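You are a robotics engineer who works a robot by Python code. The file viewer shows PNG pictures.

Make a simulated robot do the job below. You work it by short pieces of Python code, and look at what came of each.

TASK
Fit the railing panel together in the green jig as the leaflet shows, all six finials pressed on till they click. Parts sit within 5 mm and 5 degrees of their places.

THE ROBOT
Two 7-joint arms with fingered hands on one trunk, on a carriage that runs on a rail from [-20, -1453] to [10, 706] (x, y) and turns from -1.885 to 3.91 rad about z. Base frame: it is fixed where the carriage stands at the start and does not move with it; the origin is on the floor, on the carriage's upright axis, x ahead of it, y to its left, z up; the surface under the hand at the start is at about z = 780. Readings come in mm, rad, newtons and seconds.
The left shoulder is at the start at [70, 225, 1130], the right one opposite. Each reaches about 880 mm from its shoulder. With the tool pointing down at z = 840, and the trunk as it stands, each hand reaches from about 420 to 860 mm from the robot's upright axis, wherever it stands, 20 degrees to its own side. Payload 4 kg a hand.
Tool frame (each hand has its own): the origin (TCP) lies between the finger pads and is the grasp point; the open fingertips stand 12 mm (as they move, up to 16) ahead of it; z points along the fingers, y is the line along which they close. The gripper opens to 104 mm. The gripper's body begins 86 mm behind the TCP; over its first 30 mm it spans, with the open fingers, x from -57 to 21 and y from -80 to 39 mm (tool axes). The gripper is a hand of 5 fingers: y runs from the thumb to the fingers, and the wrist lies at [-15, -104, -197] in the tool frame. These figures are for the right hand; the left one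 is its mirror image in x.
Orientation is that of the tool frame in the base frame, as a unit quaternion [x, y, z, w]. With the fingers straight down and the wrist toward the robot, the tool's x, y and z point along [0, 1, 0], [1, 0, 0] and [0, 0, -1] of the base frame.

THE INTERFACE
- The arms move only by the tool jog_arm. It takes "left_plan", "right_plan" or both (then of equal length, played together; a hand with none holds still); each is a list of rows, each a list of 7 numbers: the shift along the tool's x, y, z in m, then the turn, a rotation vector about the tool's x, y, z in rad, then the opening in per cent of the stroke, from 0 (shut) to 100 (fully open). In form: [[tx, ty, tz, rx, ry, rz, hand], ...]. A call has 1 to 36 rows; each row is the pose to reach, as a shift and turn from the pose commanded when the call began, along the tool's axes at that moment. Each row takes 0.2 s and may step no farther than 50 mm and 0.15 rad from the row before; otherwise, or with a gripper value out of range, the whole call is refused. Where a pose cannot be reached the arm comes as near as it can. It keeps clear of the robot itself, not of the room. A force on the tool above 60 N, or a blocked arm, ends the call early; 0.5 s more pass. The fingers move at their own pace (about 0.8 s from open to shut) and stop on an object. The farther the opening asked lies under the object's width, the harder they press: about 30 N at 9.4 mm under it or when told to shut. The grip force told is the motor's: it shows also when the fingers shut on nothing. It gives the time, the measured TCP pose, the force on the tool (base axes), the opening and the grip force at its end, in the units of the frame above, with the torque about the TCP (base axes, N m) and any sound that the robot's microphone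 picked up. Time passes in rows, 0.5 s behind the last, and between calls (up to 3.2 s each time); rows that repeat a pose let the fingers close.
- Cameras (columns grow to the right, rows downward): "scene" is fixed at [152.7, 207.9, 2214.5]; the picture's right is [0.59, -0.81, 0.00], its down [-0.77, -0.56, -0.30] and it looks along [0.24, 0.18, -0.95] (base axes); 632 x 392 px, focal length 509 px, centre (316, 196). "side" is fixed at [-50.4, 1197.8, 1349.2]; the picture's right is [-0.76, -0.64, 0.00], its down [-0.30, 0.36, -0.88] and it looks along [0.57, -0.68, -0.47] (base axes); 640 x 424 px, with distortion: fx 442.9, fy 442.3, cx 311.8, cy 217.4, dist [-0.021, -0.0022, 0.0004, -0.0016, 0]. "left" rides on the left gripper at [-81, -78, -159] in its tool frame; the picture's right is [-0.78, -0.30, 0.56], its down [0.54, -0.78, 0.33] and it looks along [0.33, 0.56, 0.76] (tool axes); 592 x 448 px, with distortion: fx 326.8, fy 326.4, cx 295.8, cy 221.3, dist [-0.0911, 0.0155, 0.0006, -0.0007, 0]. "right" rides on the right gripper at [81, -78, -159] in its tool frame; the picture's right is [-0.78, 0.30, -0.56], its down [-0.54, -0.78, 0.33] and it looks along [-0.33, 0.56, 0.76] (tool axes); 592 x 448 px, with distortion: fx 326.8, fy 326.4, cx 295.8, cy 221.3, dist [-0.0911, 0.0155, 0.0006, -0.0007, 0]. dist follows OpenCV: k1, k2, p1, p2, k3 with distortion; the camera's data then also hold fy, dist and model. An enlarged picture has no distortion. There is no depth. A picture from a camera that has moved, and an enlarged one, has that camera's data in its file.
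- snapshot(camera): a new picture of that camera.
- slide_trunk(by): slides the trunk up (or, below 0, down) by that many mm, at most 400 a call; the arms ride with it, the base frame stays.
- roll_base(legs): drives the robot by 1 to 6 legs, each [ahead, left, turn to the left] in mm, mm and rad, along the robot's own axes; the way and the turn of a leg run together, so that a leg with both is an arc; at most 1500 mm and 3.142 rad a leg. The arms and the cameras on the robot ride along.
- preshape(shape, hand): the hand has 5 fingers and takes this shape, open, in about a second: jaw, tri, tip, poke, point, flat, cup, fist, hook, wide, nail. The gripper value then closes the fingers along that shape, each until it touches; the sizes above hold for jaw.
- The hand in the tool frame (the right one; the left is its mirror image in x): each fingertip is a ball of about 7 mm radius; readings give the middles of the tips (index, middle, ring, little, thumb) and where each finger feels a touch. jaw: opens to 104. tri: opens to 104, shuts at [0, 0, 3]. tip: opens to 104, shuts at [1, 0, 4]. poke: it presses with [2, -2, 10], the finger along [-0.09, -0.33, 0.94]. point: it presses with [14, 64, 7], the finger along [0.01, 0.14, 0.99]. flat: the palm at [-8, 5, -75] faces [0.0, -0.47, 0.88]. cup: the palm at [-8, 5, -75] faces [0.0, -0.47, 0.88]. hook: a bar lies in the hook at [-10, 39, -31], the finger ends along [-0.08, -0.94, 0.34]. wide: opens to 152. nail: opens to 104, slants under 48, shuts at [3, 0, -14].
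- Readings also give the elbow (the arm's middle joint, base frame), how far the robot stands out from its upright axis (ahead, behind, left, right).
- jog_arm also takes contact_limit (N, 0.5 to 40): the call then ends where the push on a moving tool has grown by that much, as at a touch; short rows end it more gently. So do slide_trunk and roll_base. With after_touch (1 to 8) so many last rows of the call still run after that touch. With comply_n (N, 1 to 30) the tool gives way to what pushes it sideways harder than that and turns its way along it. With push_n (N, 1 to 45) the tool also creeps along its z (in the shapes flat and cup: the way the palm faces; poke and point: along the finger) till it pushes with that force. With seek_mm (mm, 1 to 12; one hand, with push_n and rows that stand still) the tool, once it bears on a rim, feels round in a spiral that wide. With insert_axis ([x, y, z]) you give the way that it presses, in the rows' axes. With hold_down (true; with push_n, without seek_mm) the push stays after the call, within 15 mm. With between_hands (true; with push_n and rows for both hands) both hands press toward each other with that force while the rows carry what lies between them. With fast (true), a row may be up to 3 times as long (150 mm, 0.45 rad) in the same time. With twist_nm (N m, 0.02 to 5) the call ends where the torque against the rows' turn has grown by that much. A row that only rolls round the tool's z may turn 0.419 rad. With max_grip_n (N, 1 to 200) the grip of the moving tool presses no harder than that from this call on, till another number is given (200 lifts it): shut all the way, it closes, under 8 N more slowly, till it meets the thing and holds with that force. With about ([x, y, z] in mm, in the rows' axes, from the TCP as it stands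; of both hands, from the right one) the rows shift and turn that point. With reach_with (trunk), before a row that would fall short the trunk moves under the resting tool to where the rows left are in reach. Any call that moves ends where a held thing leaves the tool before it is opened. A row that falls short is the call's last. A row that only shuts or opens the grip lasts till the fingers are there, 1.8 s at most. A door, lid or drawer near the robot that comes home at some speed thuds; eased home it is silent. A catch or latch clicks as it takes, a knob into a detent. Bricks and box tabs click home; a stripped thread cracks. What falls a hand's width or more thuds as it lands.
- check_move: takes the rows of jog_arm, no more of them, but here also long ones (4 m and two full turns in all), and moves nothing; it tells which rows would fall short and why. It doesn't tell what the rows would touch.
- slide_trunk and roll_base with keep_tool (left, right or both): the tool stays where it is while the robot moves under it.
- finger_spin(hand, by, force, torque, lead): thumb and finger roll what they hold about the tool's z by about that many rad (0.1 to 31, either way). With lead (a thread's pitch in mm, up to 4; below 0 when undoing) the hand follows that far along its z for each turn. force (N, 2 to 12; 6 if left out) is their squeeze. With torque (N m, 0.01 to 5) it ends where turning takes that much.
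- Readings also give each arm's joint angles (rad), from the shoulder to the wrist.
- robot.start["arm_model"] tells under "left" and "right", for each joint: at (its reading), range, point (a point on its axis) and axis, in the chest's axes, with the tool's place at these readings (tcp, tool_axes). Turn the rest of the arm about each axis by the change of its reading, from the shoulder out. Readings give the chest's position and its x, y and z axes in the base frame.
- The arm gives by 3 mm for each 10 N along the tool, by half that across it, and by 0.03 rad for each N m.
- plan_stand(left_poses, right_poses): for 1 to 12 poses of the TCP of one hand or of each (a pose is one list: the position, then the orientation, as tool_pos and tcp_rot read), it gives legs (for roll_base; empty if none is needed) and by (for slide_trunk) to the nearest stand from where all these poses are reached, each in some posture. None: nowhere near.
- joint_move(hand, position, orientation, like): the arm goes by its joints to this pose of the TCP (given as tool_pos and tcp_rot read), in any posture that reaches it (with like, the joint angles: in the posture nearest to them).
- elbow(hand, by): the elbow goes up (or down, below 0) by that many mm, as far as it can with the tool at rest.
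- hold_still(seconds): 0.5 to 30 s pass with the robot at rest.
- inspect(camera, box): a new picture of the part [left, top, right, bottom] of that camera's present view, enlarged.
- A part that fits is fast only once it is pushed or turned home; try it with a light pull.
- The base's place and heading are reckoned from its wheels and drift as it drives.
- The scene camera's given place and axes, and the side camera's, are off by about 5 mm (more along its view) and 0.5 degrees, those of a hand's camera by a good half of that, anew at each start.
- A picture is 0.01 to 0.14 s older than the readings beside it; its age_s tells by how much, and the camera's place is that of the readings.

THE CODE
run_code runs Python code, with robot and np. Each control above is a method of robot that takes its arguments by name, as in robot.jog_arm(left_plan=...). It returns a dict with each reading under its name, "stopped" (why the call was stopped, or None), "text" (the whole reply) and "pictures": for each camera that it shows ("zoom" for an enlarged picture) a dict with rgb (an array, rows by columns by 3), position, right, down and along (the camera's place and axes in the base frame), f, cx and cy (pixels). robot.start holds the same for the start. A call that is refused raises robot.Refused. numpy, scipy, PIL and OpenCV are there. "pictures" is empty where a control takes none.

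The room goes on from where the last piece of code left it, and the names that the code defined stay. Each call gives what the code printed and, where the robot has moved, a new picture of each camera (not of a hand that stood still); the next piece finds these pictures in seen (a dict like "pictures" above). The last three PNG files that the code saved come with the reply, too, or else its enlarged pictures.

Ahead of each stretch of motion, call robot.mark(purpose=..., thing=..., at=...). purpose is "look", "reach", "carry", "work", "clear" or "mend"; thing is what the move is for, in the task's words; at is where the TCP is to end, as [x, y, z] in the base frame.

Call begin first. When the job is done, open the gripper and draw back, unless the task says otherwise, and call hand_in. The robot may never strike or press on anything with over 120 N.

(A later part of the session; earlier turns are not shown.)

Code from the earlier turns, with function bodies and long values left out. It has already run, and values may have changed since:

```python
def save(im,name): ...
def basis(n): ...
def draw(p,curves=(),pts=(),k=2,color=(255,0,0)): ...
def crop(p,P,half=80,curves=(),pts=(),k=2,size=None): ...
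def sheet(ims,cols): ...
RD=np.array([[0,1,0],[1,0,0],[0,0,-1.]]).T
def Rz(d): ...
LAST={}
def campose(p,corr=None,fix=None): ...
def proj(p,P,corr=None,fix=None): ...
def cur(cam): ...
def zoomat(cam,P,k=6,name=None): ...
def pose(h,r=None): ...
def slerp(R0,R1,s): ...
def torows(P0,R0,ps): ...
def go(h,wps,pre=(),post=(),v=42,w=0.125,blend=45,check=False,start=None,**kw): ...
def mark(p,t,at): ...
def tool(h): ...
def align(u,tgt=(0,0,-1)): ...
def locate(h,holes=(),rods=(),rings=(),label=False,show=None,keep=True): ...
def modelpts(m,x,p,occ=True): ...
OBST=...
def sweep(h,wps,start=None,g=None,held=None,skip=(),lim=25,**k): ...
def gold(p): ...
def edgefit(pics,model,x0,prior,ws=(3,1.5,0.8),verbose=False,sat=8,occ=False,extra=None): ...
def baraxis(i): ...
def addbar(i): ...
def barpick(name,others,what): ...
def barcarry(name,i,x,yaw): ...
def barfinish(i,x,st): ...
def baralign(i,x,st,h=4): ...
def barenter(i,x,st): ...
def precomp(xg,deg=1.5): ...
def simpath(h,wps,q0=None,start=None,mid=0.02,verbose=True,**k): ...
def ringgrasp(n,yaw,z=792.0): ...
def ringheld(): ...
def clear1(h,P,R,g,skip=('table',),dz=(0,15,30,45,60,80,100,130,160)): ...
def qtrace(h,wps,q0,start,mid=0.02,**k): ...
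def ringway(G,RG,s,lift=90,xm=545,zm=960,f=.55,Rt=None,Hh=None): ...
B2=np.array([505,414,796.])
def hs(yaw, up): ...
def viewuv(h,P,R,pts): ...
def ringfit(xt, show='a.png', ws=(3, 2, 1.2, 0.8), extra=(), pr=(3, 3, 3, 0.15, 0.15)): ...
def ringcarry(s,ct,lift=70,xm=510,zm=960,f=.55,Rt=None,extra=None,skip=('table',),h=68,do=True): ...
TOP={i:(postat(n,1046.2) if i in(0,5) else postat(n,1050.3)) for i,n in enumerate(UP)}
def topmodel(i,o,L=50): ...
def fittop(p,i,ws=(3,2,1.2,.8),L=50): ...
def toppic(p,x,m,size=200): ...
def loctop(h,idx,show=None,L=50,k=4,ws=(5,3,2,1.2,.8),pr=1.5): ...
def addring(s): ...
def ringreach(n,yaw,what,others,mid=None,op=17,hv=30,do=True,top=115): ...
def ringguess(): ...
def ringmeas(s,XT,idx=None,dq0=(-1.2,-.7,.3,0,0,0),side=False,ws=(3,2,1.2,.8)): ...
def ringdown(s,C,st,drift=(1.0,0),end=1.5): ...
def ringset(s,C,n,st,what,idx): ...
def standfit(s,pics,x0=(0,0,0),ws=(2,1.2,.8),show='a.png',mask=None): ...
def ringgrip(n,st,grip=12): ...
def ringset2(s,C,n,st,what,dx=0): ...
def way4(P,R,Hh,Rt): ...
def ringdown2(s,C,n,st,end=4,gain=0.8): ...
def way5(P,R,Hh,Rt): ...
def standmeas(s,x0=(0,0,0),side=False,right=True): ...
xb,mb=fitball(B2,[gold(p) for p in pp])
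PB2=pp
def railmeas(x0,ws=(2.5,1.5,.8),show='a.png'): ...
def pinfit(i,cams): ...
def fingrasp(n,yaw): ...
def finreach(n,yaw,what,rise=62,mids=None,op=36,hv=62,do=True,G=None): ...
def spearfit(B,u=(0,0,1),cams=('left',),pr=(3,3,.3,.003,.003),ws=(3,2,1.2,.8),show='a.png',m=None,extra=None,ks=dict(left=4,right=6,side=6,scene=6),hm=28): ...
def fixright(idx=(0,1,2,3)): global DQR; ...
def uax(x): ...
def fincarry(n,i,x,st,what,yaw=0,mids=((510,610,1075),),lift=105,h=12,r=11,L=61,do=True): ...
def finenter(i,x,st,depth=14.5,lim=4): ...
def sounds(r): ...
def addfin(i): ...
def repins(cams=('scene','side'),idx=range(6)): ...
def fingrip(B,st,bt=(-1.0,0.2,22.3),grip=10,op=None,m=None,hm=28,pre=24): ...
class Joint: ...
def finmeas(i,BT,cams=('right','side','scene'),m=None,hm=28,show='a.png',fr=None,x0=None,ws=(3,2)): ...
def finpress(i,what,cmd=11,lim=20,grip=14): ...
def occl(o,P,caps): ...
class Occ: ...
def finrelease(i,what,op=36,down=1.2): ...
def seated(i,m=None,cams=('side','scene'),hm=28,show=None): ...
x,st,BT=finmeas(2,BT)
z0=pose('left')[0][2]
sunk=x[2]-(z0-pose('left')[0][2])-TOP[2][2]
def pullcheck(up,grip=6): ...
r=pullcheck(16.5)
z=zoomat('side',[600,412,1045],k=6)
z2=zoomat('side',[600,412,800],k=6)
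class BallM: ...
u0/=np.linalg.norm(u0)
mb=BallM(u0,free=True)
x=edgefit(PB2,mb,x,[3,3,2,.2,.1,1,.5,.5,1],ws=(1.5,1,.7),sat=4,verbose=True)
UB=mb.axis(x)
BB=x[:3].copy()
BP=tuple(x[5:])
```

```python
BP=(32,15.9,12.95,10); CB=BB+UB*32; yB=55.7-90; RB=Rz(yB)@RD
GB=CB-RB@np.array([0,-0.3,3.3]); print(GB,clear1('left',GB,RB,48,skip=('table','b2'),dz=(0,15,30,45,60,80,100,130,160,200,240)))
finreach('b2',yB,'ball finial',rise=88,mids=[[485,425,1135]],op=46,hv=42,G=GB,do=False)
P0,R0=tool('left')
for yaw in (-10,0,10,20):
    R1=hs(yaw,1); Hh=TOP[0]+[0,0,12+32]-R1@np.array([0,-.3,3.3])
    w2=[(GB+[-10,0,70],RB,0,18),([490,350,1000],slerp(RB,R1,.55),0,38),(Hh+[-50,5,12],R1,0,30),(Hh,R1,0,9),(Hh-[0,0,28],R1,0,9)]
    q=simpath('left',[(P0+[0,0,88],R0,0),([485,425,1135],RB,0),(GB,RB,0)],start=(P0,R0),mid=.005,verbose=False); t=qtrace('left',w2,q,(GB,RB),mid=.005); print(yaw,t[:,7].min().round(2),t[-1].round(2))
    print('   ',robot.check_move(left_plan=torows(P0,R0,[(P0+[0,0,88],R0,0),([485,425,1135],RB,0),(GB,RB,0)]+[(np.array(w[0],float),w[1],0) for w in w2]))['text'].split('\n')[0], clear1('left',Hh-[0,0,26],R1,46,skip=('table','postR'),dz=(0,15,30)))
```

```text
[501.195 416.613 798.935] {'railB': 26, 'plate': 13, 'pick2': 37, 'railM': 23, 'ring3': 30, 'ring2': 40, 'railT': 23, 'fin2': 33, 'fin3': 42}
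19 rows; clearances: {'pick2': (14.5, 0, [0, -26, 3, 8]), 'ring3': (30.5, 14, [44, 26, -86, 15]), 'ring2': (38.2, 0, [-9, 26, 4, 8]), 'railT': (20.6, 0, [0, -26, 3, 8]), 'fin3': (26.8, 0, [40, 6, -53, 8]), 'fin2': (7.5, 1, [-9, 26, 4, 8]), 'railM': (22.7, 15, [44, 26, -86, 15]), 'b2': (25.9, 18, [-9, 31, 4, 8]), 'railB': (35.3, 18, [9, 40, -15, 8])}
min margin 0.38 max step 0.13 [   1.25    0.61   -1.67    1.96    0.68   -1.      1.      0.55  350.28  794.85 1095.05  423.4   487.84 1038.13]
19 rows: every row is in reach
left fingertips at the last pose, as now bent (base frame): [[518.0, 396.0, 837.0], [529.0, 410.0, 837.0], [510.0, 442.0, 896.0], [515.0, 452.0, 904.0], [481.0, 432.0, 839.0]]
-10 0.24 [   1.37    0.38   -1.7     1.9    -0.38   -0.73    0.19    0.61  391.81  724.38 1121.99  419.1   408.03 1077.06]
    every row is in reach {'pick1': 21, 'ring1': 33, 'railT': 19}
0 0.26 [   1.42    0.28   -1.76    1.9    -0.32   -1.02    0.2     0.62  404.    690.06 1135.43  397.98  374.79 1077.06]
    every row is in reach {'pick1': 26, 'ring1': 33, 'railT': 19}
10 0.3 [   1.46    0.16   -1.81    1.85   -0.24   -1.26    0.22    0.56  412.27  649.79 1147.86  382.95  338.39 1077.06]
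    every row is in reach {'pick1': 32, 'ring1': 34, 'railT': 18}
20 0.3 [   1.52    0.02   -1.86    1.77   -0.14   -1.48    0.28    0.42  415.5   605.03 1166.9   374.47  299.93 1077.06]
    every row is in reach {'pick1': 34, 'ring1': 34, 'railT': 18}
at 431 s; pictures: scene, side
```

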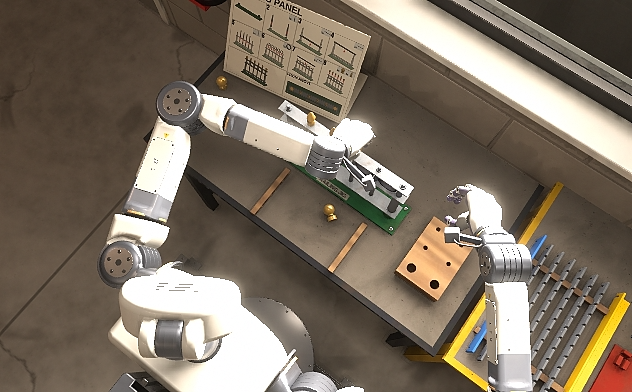

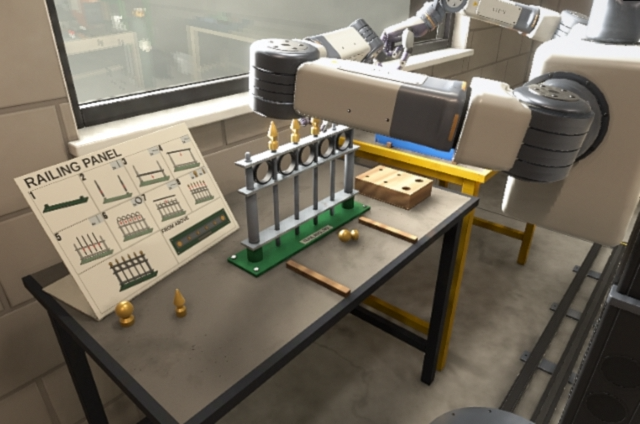

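```python
st=finreach('b2',yB,'ball finial',rise=88,mids=[[478,425,1135]],op=46,hv=40,G=GB)
P,R=locate('left',[],[],label=True); mb=BallM(UB,*BP); z=zoomat('left',BB+UB*22,k=4)
x=edgefit([gold(z)],mb,np.r_[BB,0,0],[3,3,.2,.05,.003],ws=(3,2)); x=edgefit([z],mb,x,[3,3,.2,.05,.003],ws=(1.2,.8),sat=4,verbose=True)
C=x[:3]+mb.axis(x)*32; print(C-CB,mb.axis(x),'ball in tool',R.T@(C-P),R.T@mb.axis(x),LAST['left_fingertips']); save(draw(z,[modelpts(mb,x,z,False)]),'a.png')
```

```text
19 rows; clearances: {'pick2': (14.6, 0, [0, -26, 3, 8]), 'ring3': (30.6, 14, [44, 26, -86, 15]), 'ring2': (38.4, 0, [-9, 26, 4, 8]), 'railT': (20.8, 0, [0, -26, 3, 8]), 'fin3': (27.0, 0, [40, 6, -53, 8]), 'fin2': (7.5, 1, [-9, 26, 4, 8]), 'railM': (22.8, 15, [44, 26, -86, 15]), 'b2': (24.3, 18, [-9, 31, 4, 8]), 'railB': (34.4, 18, [9, 40, -15, 8])}
min margin 0.37 max step 0.13 [   1.25    0.61   -1.68    1.96    0.67   -1.      1.      0.55  350.29  794.57 1094.56  423.4   487.84 1036.13]
19 rows: every row is in reach
left fingertips at the last pose, as now bent (base frame): [[518.0, 396.0, 835.0], [529.0, 410.0, 835.0], [510.0, 442.0, 894.0], [515.0, 452.0, 902.0], [481.0, 432.0, 837.0]]
left t=435.1 P=[500.8 415.7 838.8] tilt=[  0.33  -0.16 -34.44] F=[0.6 0.4 0.5] Tq=[ 0.   -0.03  0.04] w=47.8 grip=0.1 err=[-0.4 -0.9 -0.1] [ 5. -4. -2.]
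   q [ 1.258  0.602 -1.7    1.955  0.663 -0.984  1.014] elbow [ 351.1  792.1 1097.7] chest z 1191.2 stopped: None
   > left joints allow a turn about the tool's z of: [3.491, -2.269]
  locate left dq [ 0.1 -2.1  0.3  1.6  0.1 -2.2] rms 0.49 n 4
    left 190 0.05
[-0.066 -2.79   0.104] [0.562 0.824 0.076] ball in tool [-0.192 -1.075 43.127] [ 0.997 -0.002 -0.072] [[-8.8, 30.4, 3.5], [8.9, 31.0, 3.6], [24.5, -7.3, -55.6], [35.2, -9.7, -62.5], [0.8, -32.3, 1.4]]
at 435 s; pictures: scene, left, side, a.png
```

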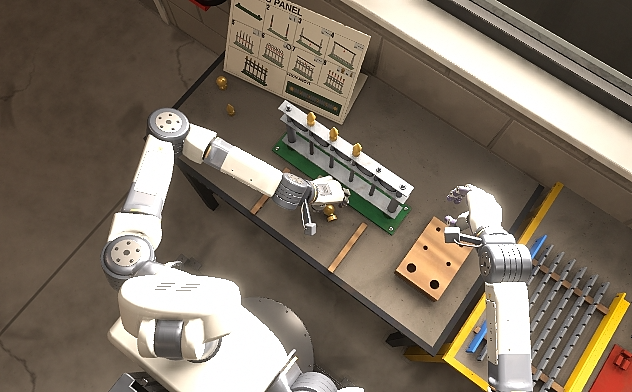

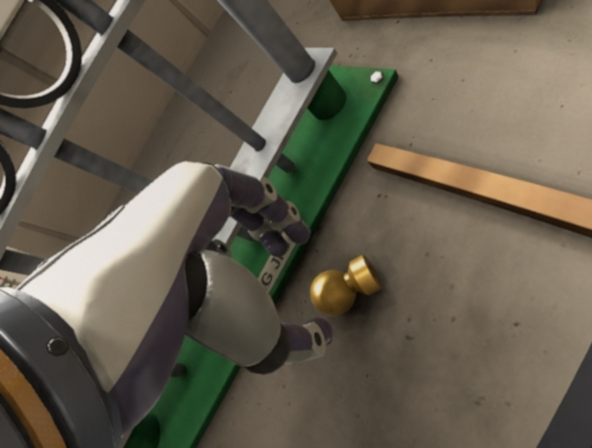

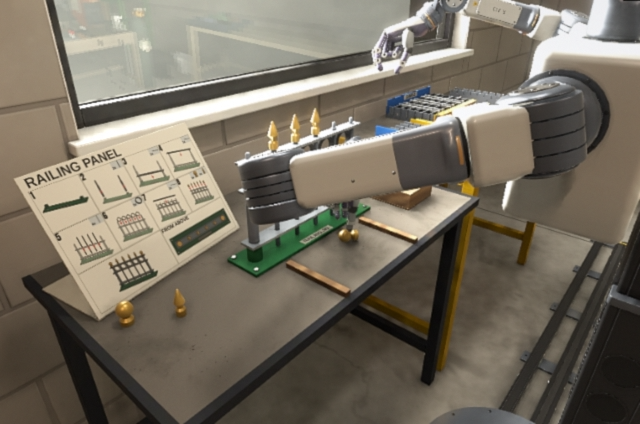

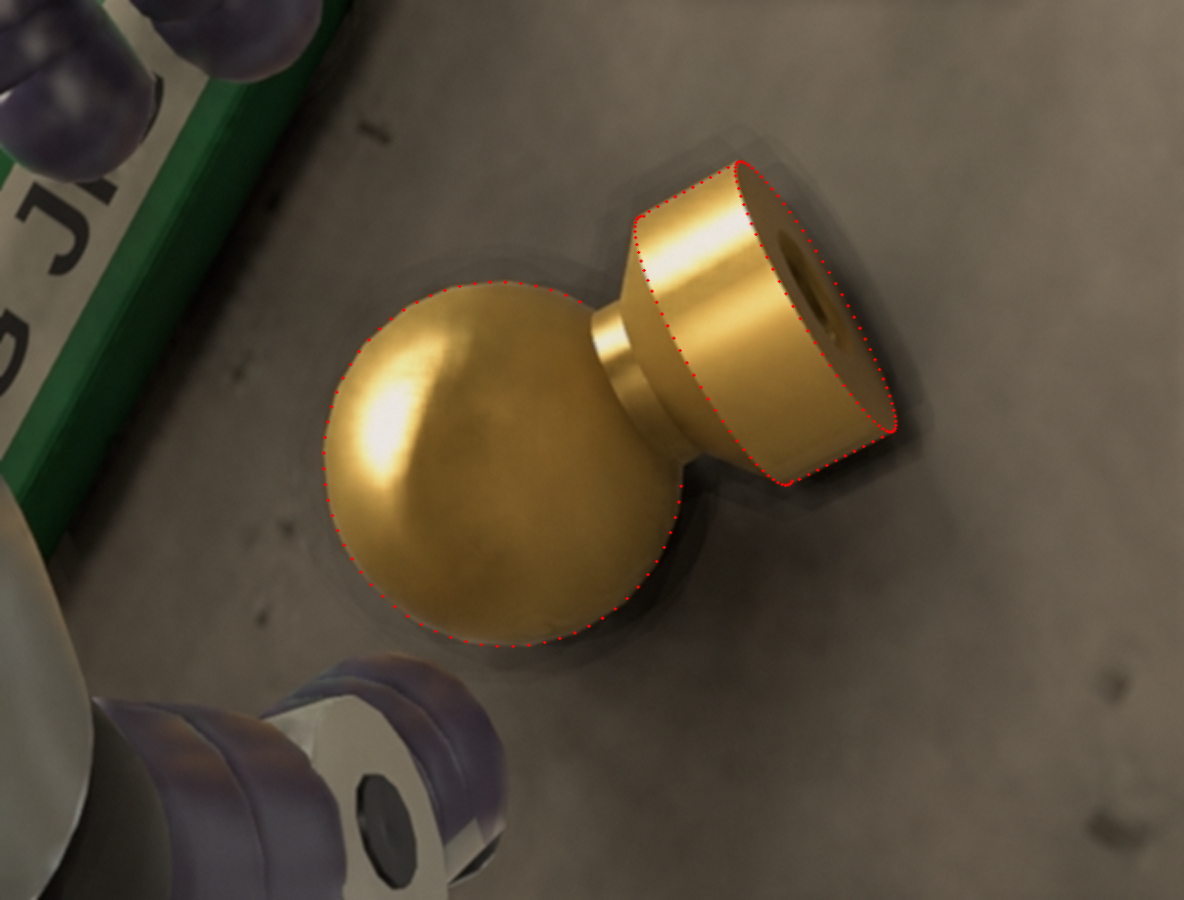

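```python
import inspect as _i
print(P,R,x,C,UB,BP,BB,CB,GB); print(RB); print(OBST.keys())
from PIL import Image
for c in ['left','side','scene']:
    Image.fromarray(cur(c)['rgb']).save(c+'.png')
```

```text
[501.753 413.401 838.867] [[ 0.566  0.825  0.003]
 [ 0.825 -0.566  0.003]
 [ 0.004  0.001 -1.   ]] [482.9   387.634 793.307  -0.003  -0.   ] [500.881 413.993 795.738] [0.562 0.824 0.073] (32, 15.9, 12.95, 10) [482.966 390.416 793.289] [500.947 416.782 795.635] [501.195 416.613 798.935]
[[ 0.564  0.826  0.   ]
 [ 0.826 -0.564  0.   ]
 [ 0.     0.    -1.   ]]
dict_keys(['leaf', 'table', 'postR', 'postL', 'railB', 'plate', 'railM', 's1', 'b1', 'pick4', 'pick3', 'pick2', 'pick1', 'b2', 'ring5', 'ring4', 'ring3', 'ring2', 'ring1', 'railT', 'fin4', 'fin3', 'fin2'])
at 435 s; pictures: left.png, side.png, scene.png
```

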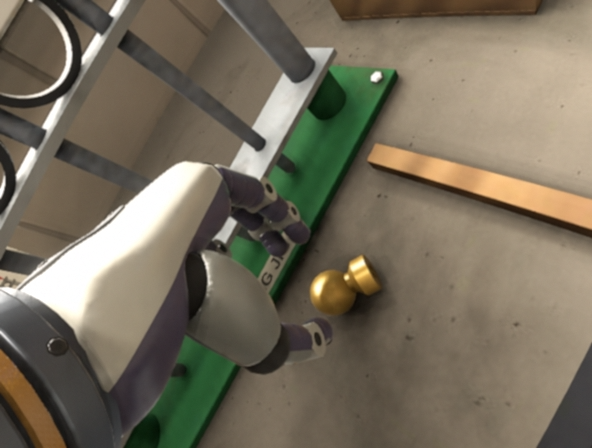

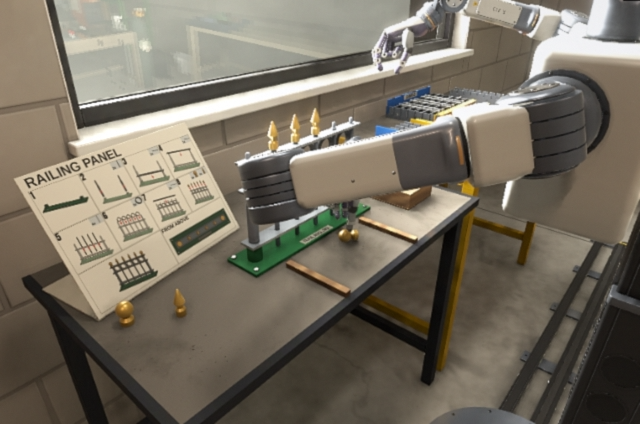

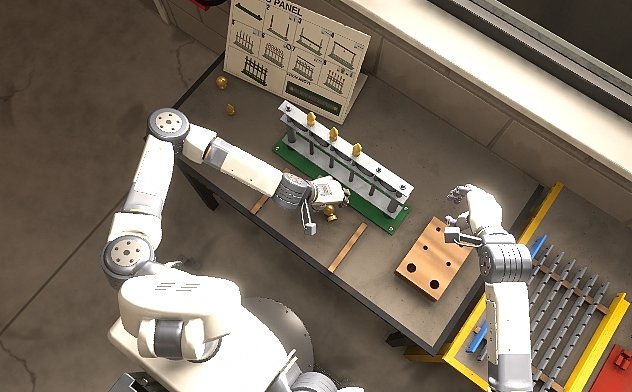

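```python
P0,R0=P.copy(),R.copy(); G=C-R0@np.array([0,-0.3,3.0]); print(G)
r=go('left',[(np.r_[G[:2],P0[2]-16],R0,46,8),(G+[0,0,9],R0,46,8),(G,R0,46,5)],start=(P0,R0),blend=6,contact_limit=2.5)
print(r['stopped'],LAST['left_fingertips'])
P,R=tool('left'); mb=BallM(UB,*BP); Cg=P+R@np.array([0,-0.3,3.0]); z=zoomat('left',Cg-UB*10,k=3)
x=edgefit([gold(z)],mb,np.r_[Cg-UB*32,0,0],[3,3,3,.1,.02],ws=(3,2,1.2,.8),verbose=True); C=x[:3]+mb.axis(x)*32
print('ball in tool',R.T@(C-P),'axis',R.T@mb.axis(x)); save(crop(z,C,260,[modelpts(mb,x,z)],size=600),'a.png')
```

```text
[501.12  413.813 798.738]
left t=437.3 P=[501.1 416.  798.6] tilt=[  0.16  -0.16 -34.44] F=[ 0.5  0.6 -0.3] Tq=[-0.04  0.    0.  ] w=47.8 grip=0.0 err=[-0.   2.2 -0.1] [-1. -1.  0.]
   q [ 1.192  0.585 -1.733  1.888  0.581 -0.925  1.031] elbow [ 348.   786.6 1083.3] chest z 1191.2 stopped: None
   > left joints allow a turn about the tool's z of: [0.524, -2.269]
None [[-8.8, 30.4, 3.5], [8.9, 31.0, 3.6], [24.5, -7.3, -55.6], [35.2, -9.7, -62.5], [0.8, -32.3, 1.4]]
    left 170 0.21
ball in tool [-0.166 -1.61   4.398] axis [ 0.997 -0.011 -0.073]
at 437 s; pictures: scene, left, side, a.png
```

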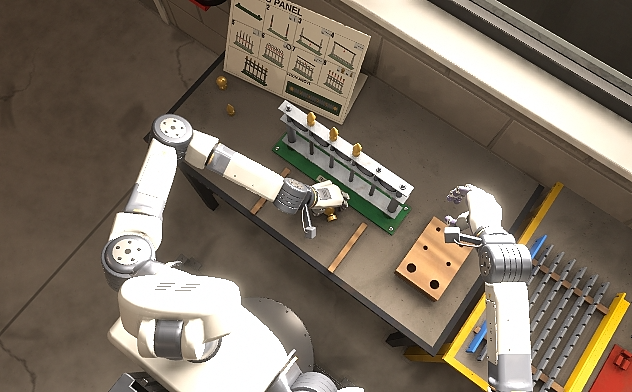

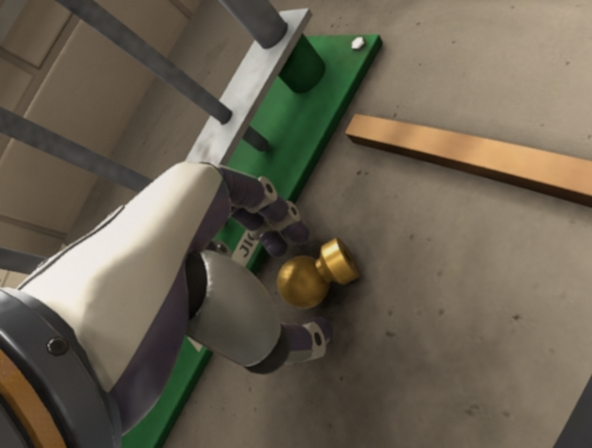

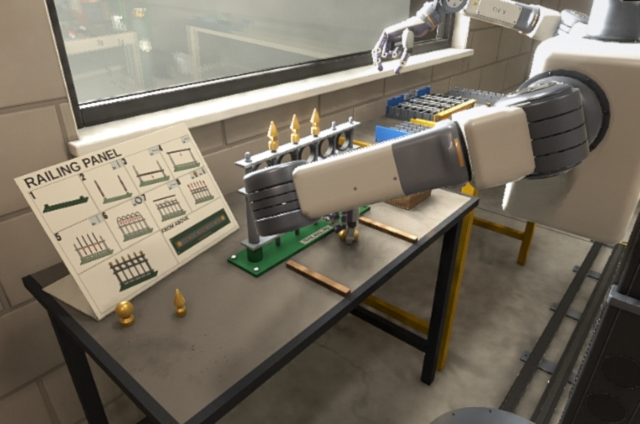

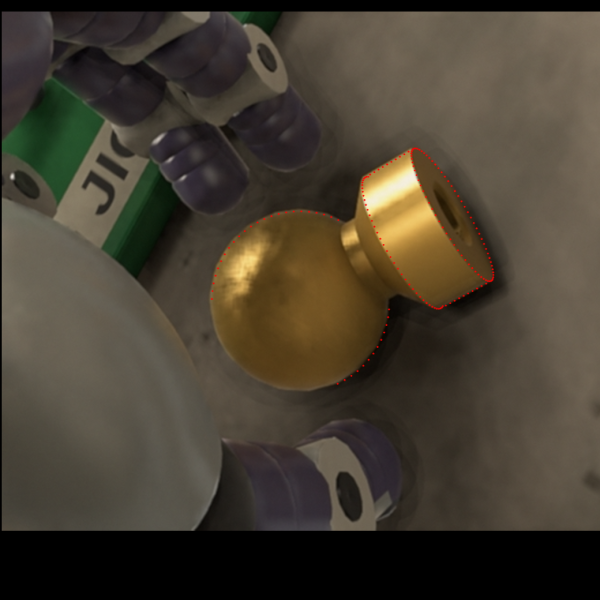

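```python
P0,R0=P.copy(),R.copy()
r=go('left',[(P0+R0@np.array([0,-0.6,1.5]),R0,36)],post=[0,0],start=(P0,R0),max_grip_n=11)
print(LAST['left_fingertips']); print([l for l in r['text'].split('\n') if 'touch' in l])
P,R=tool('left'); z=zoomat('left',C-UB*10,k=3); mb.c={}
x=edgefit([gold(z)],mb,x,[3,3,3,.1,.1],ws=(3,2,1.2,.8),verbose=True); C=x[:3]+mb.axis(x)*32
print('ball in tool',R.T@(C-P),'axis',R.T@mb.axis(x)); save(crop(z,C,260,[modelpts(mb,x,z)],size=600),'a.png')
```

```text
left t=439.6 P=[500.6 416.8 798.5] tilt=[  0.16  -0.16 -34.44] F=[-0.2 -0.3  0.1] Tq=[0.   0.03 0.02] w=26.2 grip=8.5 err=[ 0.2 -0.2  1.1] [-3. -3. -2.]
   q [ 1.19   0.586 -1.733  1.89   0.578 -0.923  1.031] elbow [ 346.5  789.3 1080.3] chest z 1191.2 stopped: None
   > left_mean force: [0.1, -0.16, 0.01]
   > left_touch: [[-6.3, 15.2, 4.3], [6.4, 15.0, 3.9], -, -, [-1.1, -14.0, 3.1]]
   > left joints allow a turn about the tool's z of: [0.524, -2.269]
[[-9.0, 19.2, 4.4], [9.0, 18.4, 3.1], [24.7, -7.2, -59.0], [36.0, -6.2, -65.2], [-0.3, -19.6, 1.4]]
['left_touch: [[-6.3, 15.2, 4.3], [6.4, 15.0, 3.9], -, -, [-1.1, -14.0, 3.1]]']
    left 163 0.17
ball in tool [0.216 0.493 3.483] axis [ 0.997 -0.014 -0.077]
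at 440 s; pictures: scene, left, side, a.png
```

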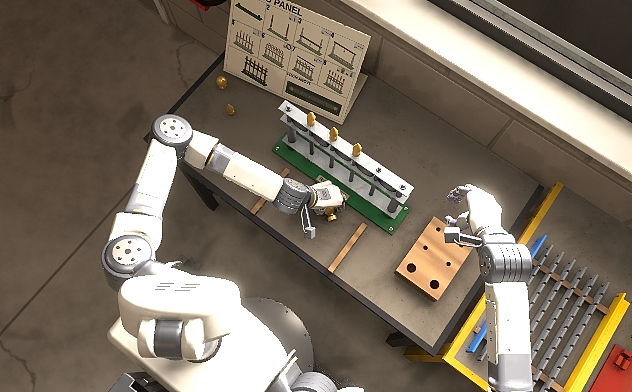

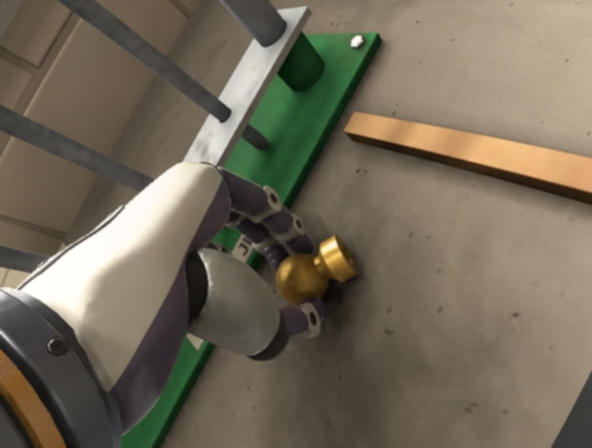

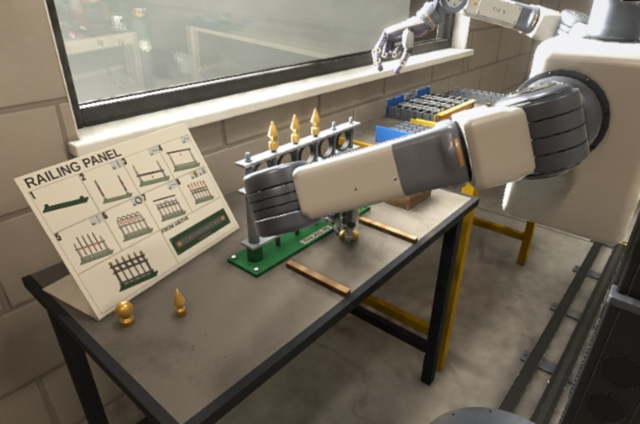

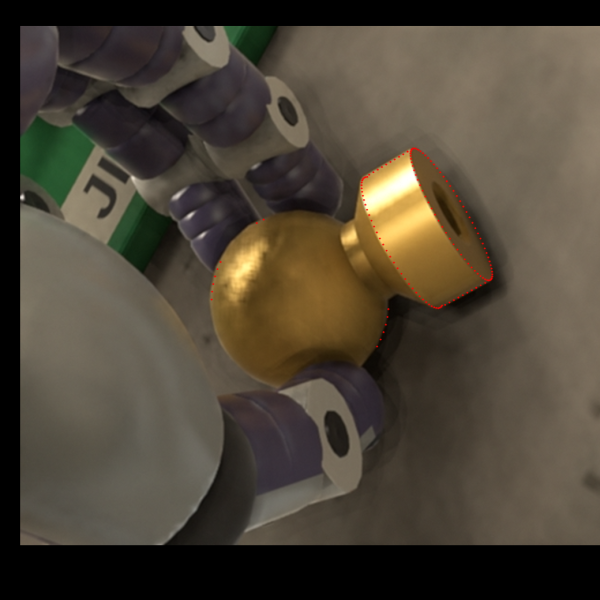

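```python
P0,R0=P.copy(),R.copy(); ub=mb.axis(x); ct=R0.T@(C-P0); ut=R0.T@ub; bt=ct-32*ut
held=np.array([np.r_[ct,16],np.r_[bt+ut*5,13.5]])
def plan_b2(yaw,mid=(490,350,1000)):
    Rn=hs(yaw,1); R1=align(Rn@ut,[0,0,1])@Rn; Hh=TOP[0]+[0,0,12]-R1@bt
    wp=[(P0+[-10,0,70],R0,0,18),(np.array(mid,float),slerp(R0,R1,.55),0,38),(Hh+[-50,5,12],R1,0,30),(Hh,R1,0,9)]
    return wp,Hh,R1
for yaw in (0,-10,10):
    wp,Hh,R1=plan_b2(yaw); print('yaw',yaw,Hh)
    sweep('left',wp,start=(P0,R0),g=27,held=held,lim=45,skip=('table','b2')); t=qtrace('left',wp,LAST['left_joint angles'],(P0,R0),mid=.005); print('min margin',t[:,7].min().round(2),'max step',np.abs(np.diff(t[:,:7],axis=0)).max().round(2),t[-1].round(2))
    go('left',wp,start=(P0,R0),check=True)
print(pose('right'),LAST['right_fingertips'],LAST.get('right_elbow'))
```

```text
yaw 0 [ 595.002  271.191 1090.137]
24 rows; clearances: {'railB': (31.4, 0, [9, 38, -40, 10]), 'plate': (21.3, 0, [9, 24, -2, 8]), 'pick2': (37.9, 0, [44, 26, -86, 15]), 'railM': (34.3, 4, [44, 26, -86, 15]), 'ring3': (43.7, 4, [44, 26, -86, 15]), 'railT': (19.7, 23, [-27, 1, 6, 14]), 'postR': (2.6, 23, [-27, 1, 6, 14]), 'ring1': (36.5, 23, [-27, 1, 6, 14])}
min margin 0.27 max step 0.07 [   1.55    0.28   -1.76    1.93   -0.12   -1.01    0.2     0.58  409.15  690.33 1180.7   399.58  375.25 1121.74]
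24 rows: every row is in reach
left fingertips at the last pose, as now bent (base frame): [[598.0, 254.0, 1080.0], [598.0, 253.0, 1098.0], [537.0, 279.0, 1119.0], [532.0, 279.0, 1131.0], [596.0, 292.0, 1090.0]]
yaw -10 [ 595.14   271.789 1090.137]
25 rows; clearances: {'railB': (31.4, 0, [9, 38, -40, 10]), 'plate': (21.2, 0, [9, 24, -2, 8]), 'pick2': (37.9, 0, [44, 26, -86, 15]), 'railM': (34.4, 4, [44, 26, -86, 15]), 'ring3': (43.8, 4, [44, 26, -86, 15]), 'railT': (19.7, 24, [-27, 1, 6, 14]), 'postR': (2.6, 24, [-27, 1, 6, 14]), 'ring1': (36.5, 24, [-27, 1, 6, 14])}
min margin 0.24 max step 0.09 [   1.51    0.38   -1.72    1.93   -0.16   -0.74    0.16    0.58  398.89  724.81 1167.8   420.76  408.2  1121.74]
25 rows: every row is in reach
left fingertips at the last pose, as now bent (base frame): [[594.0, 254.0, 1080.0], [595.0, 254.0, 1098.0], [540.0, 290.0, 1119.0], [534.0, 290.0, 1131.0], [600.0, 292.0, 1090.0]]
yaw 10 [ 594.969  270.578 1090.137]
23 rows; clearances: {'railB': (31.5, 0, [9, 38, -40, 10]), 'plate': (21.5, 0, [9, 24, -2, 8]), 'pick2': (38.0, 0, [44, 26, -86, 15]), 'railM': (34.7, 3, [44, 26, -86, 15]), 'ring3': (43.9, 4, [44, 26, -86, 15]), 'railT': (19.7, 22, [-27, 1, 6, 14]), 'postR': (2.6, 22, [-27, 1, 6, 14]), 'ring1': (36.5, 22, [-27, 1, 6, 14])}
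min margin 0.31 max step 0.09 [   1.6     0.15   -1.82    1.89   -0.05   -1.26    0.26    0.55  415.78  649.04 1197.97  384.45  339.13 1121.74]
23 rows: every row is in reach
left fingertips at the last pose, as now bent (base frame): [[601.0, 254.0, 1080.0], [601.0, 254.0, 1098.0], [537.0, 269.0, 1119.0], [532.0, 268.0, 1131.0], [593.0, 292.0, 1090.0]]
(array([ 569.686,  151.055, 1157.5  ]), array([[-0.335,  0.942,  0.006],
       [ 0.875,  0.309,  0.373],
       [ 0.349,  0.13 , -0.928]])) [[7.9, 22.0, 4.4], [-8.9, 22.4, 4.5], [-25.2, -7.1, -55.3], [-35.9, -8.2, -62.0], [-0.2, -23.0, 3.5]] [214.8, -138.9, 1244.7]
at 440 s; pictures: scene, side
```

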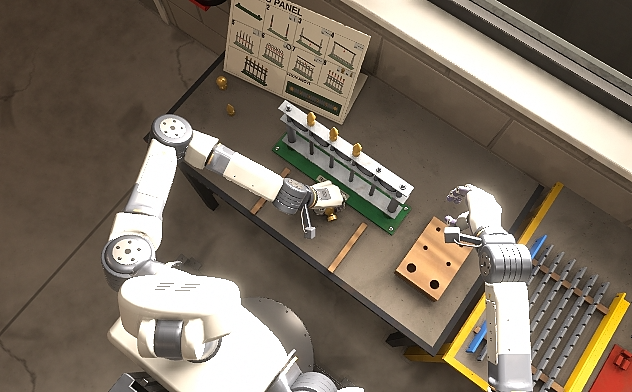

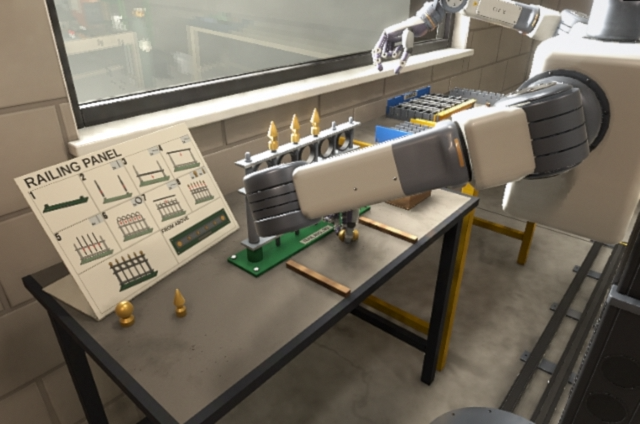

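```python
wp,Hh,R1=plan_b2(0); mark('carry','ball finial',Hh-[0,0,26]); OBST.pop('b2',None)
r=go('left',wp,start=(P0,R0)); print(LAST['left_fingertips'],sounds(r))
BT=(bt,ut); mbu=BallM([0,0,1],*BP)
P,R=tool('left'); Bq=P+R@bt
ims=[]
for c,k in(('left',3),('right',4),('side',6),('scene',6)):
    z=zoomat(c,Bq+[0,0,10],k=k)
    if z is not None: ims.append(crop(z,Bq+[0,0,10],int(55*z['f']/np.linalg.norm(Bq-z['position'])),[modelpts(mbu,np.r_[Bq,0,0],z,False)],size=440))
save(sheet(ims,len(ims)),'a.png')
```

```text
left t=444.9 P=[ 594.9  272.8 1090.2] tilt=[ 66.29 -65.88 -71.91] F=[ 0.7  0.9 -0.3] Tq=[ 0.01 -0.01 -0.03] w=24.2 grip=11.3 err=[-0.1  1.6  0.1] [-4.  1. -4.]
   q [ 1.778  0.208 -2.002  1.93  -0.122 -1.038  0.501] elbow [ 403.9  668.3 1253.3] chest z 1191.0 stopped: None
   > left_touch: [[-6.2, 14.2, 3.8], [6.0, 14.2, 4.2], -, -, [-1.2, -14.4, 3.7]]
   > left joints allow a turn about the tool's z of: [1.047, -2.443]
[[-9.1, 18.1, 4.0], [9.7, 17.7, 4.2], [24.8, -3.5, -64.5], [36.4, -4.8, -70.6], [0.0, -20.1, 3.0]] []
at 445 s; pictures: scene, left, side, a.png
```

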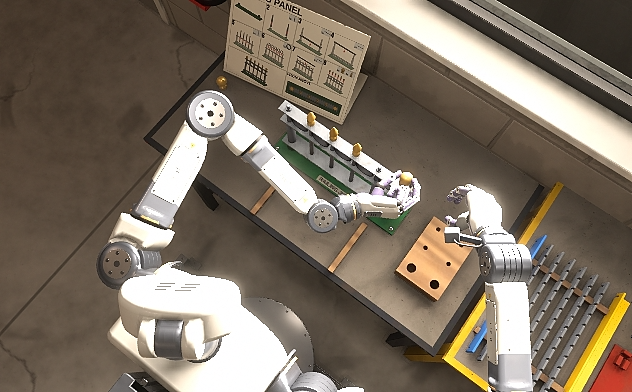

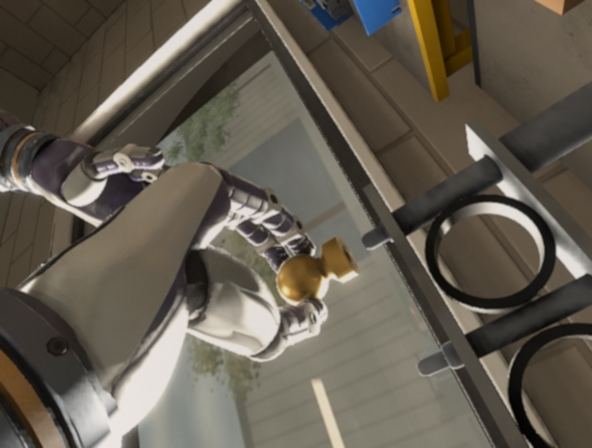

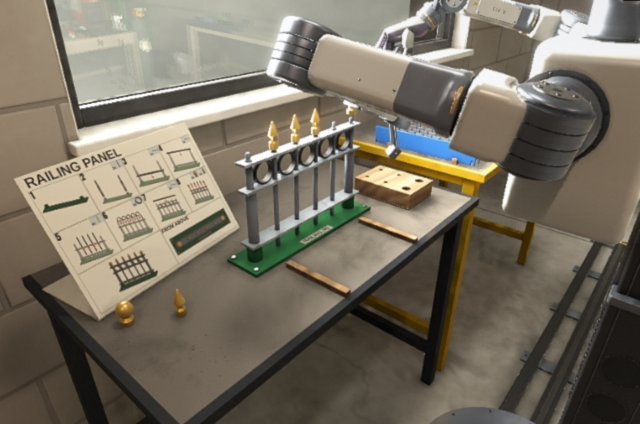

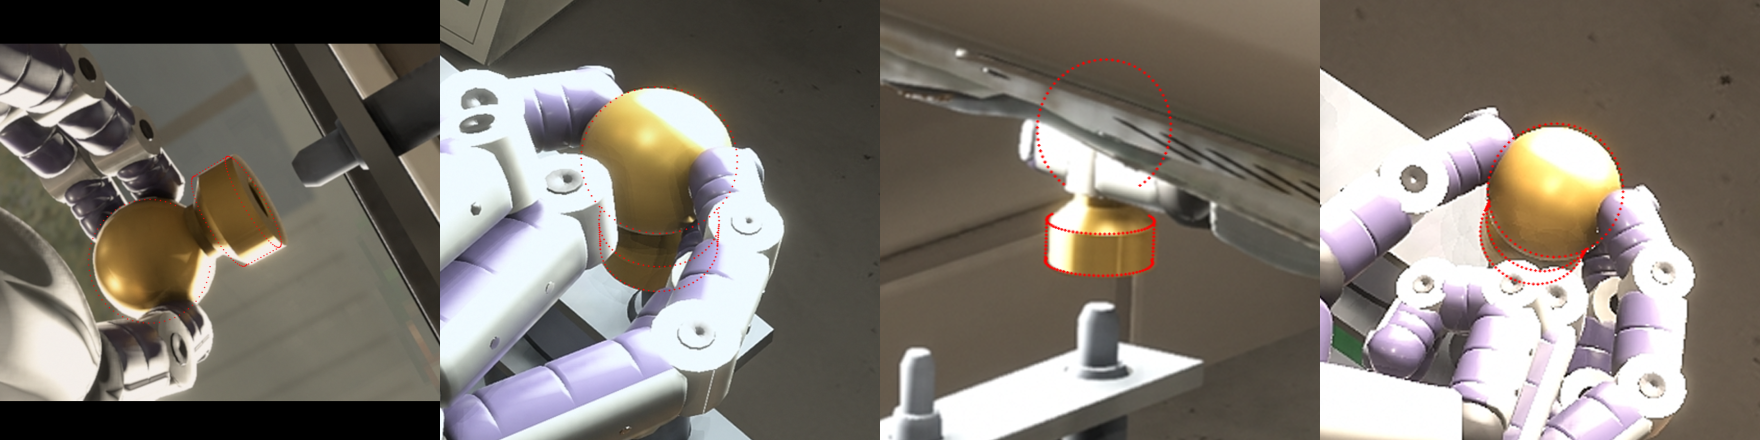

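```python
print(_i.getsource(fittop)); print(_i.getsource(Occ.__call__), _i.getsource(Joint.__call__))
P,R=loctop('left',[0,1],L=10,k=6,ws=(3,2,1.2,.8),show='b.png'); print(P)
for c in('left','side'):
    for i in(0,1):
        z=zoomat(c,TOP[i]-[0,0,6],k=6); xx,m=fittop(z,i,ws=(2,1.2,.8),L=10); print(c,i,(proj(z,xx[:3])-proj(z,TOP[i]))*np.linalg.norm(TOP[i]-z['position'])/z['f'])
fixright([1])
```

```text
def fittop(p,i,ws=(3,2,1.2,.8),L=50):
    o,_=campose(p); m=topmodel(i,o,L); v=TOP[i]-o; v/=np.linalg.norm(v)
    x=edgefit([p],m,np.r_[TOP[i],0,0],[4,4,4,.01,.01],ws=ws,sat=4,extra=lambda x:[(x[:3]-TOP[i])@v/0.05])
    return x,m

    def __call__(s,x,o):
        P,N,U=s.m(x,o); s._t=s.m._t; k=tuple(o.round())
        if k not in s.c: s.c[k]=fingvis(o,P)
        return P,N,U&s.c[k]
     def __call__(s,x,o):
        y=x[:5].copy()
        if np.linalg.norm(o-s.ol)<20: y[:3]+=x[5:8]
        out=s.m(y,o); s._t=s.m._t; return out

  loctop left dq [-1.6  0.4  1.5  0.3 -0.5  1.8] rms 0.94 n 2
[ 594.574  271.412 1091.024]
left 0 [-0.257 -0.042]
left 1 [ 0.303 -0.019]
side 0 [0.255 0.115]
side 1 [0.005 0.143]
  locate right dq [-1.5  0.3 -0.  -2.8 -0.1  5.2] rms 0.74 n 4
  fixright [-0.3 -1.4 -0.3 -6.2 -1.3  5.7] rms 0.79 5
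at 445 s; pictures: b.png
```

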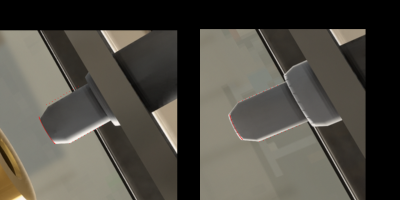

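```python
class Shift:
    # per-camera shift of a model, so the pin seen in the same picture is the reference
    def __init__(s,m,sh): s.m,s.sh=m,sh
    def __call__(s,x,o):
        y=np.array(x[:5],float)
        for oo,d in s.sh:
            if np.linalg.norm(o-oo)<20: y[:3]+=d
        out=s.m(y,o); s._t=s.m._t; return out
def ballmeas(i,BT,cams=('left','side'),more=('right','scene'),show='a.png',x0=None,Lp=10,ws=(3,2),sh=None):
    bt,ut=BT; P,R=tool('left'); u=R@ut; x=np.r_[P+R@bt,u[:2]/u[2]] if x0 is None else np.array(x0[:5]); pp=[]; S=[]; cv={}
    for c in cams:
        z=zoomat(c,x[:3]+[0,0,10],k=3.2 if c=='left' else 6); pp.append(z)
        if sh is None:
            zz=zoomat(c,TOP[i]-[0,0,6],k=6); xx,m=fittop(zz,i,ws=(2,1.2,.8),L=Lp); S.append((campose(z)[0],xx[:3]-TOP[i])); cv[c]=[modelpts(m,xx,z,False)]; print('   pin in',c,(xx[:3]-TOP[i]).round(2),np.degrees(xx[3:5]).round(1))
    if sh is not None: S=sh
    pp+=[zoomat(c,x[:3]+[0,0,24],k=5 if c=='right' else 6) for c in more]
    mm=BallM([0,0,1],*BP); J=Occ(Shift(mm,S))
    x=edgefit([gold(p) for p in pp],J,x,[3,3,3,.08,.08],ws=ws); x=edgefit(pp,J,x,[3,3,3,.08,.08],ws=(1.2,.8),sat=4,verbose=True)
    if show: save(sheet([crop(p,x[:3]+[0,0,14],int(42*p['f']/np.linalg.norm(x[:3]-p['position'])),[modelpts(J,x,p,False)]+cv.get(p['cam'],[]),size=480) for p in pp],len(pp)),show)
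    print('base off pin',(x[:3]-TOP[i]).round(2),'lean',np.degrees(x[3:5]).round(2),'ball in tool',(R.T@(x[:3]+32*uax(x)-P)).round(1),'axis',(R.T@uax(x)).round(3)); ballmeas.S=S
    return x,(P,R)
x2,st=ballmeas(0,BT,more=(),show='b.png')
x,st=ballmeas(0,BT)
```

```text
pin in left [-0.09 -0.13  0.19] [-0.  -0.1]
   pin in side [-0.22 -0.12 -0.1 ] [0. 0.]
    left 168 0.14    side 96 0.13
base off pin [-0.61  1.1  11.42] lean [-1.09  0.28] ball in tool [-1.3 -0.5  2.8] axis [ 0.996 -0.016 -0.093]
   pin in left [-0.1  -0.14  0.19] [-0.  -0.1]
   pin in side [-0.22 -0.12 -0.1 ] [0. 0.]
    left 169 0.17    side 98 0.13    right 69 0.28    scene 89 0.27
base off pin [-0.66  1.1  11.65] lean [-1.72  1.21] ball in tool [-1.2 -1.1  2.4] axis [ 0.994 -0.032 -0.103]
at 445 s; pictures: b.png, a.png
```

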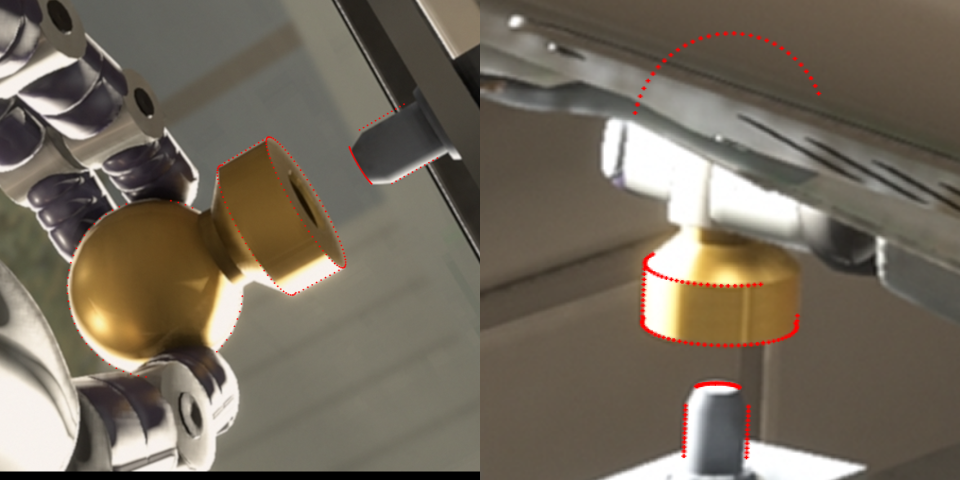

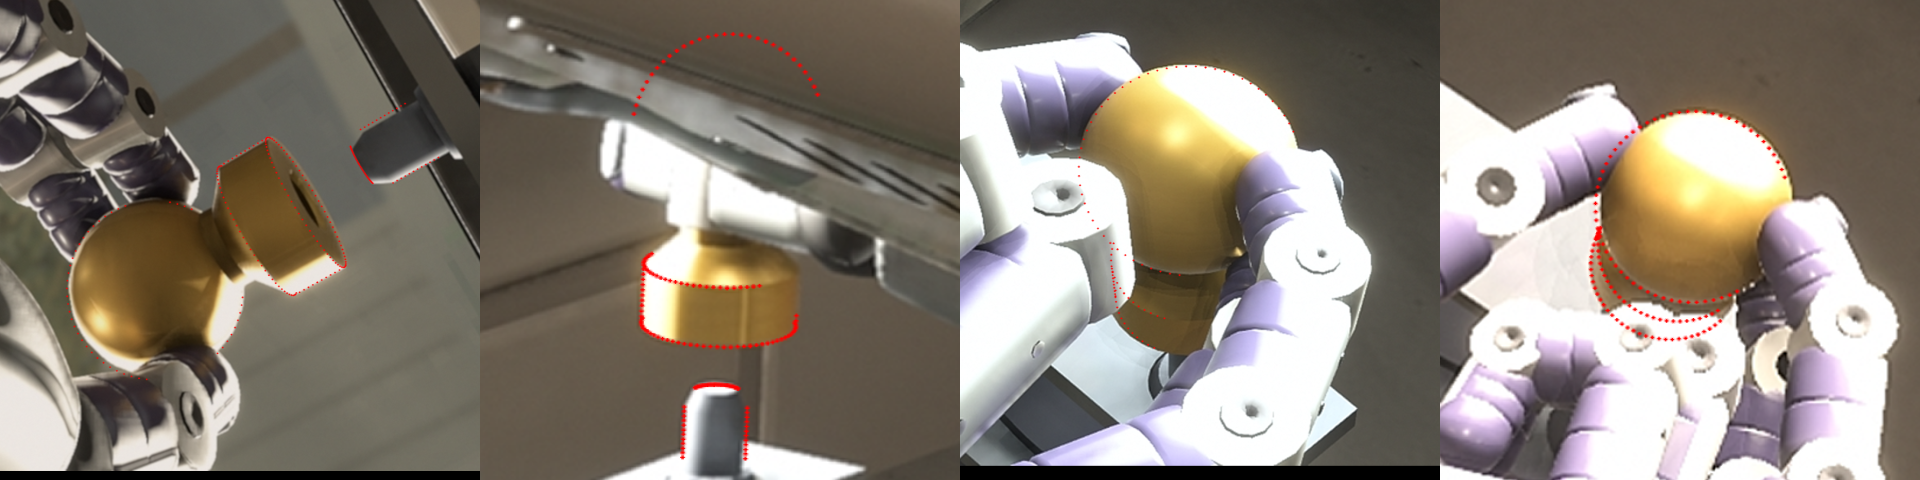

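```python
x=0.7*x2+0.3*x; st0=st; BT=(st[1].T@(x[:3]-st[0]),st[1].T@uax(x))
r=finenter(0,x,st,depth=11.5); print(sounds(r),LAST['left_fingertips'])
P,R=loctop('left',[1],L=10,k=6,ws=(3,2,1.2,.8))
S=[(campose(cur('left'))[0],np.zeros(3)),ballmeas.S[1]]
x,st=ballmeas(0,BT,more=(),sh=S)
```

```text
left t=447.6 P=[ 595.3  270.3 1067.2] tilt=[ 65.86 -64.86 -72.73] F=[ 0.  -0.1 -0.2] Tq=[ 0.04  0.   -0.02] w=24.3 grip=11.2 err=[-0.6  0.3 -0.9] [-2.  0. -2.]
   q [ 1.749  0.19  -2.03   1.906 -0.145 -1.033  0.524] elbow [ 407.8  663.7 1245.6] chest z 1191.2 stopped: None
   > left_touch: [[-6.3, 13.3, 3.9], [6.0, 13.9, 2.9], -, -, [-0.9, -13.6, 2.5]]
   > left joints allow a turn about the tool's z of: [0.873, -2.443]
[] [[-9.1, 18.1, 4.0], [9.7, 17.7, 4.2], [24.8, -3.5, -64.5], [36.4, -4.8, -70.6], [0.0, -20.1, 3.0]]
  loctop left dq [-2.1 -0.7  0.8  0.7 -1.2  0.4] rms 0.23 n 1
    left 147 0.11    side 104 0.21
base off pin [ -0.15  -0.13 -11.83] lean [-0.14 -0.42] ball in tool [-1.3 -0.5  2.7] axis [ 0.995 -0.011 -0.098]
at 448 s; pictures: scene, left, side, a.png
```

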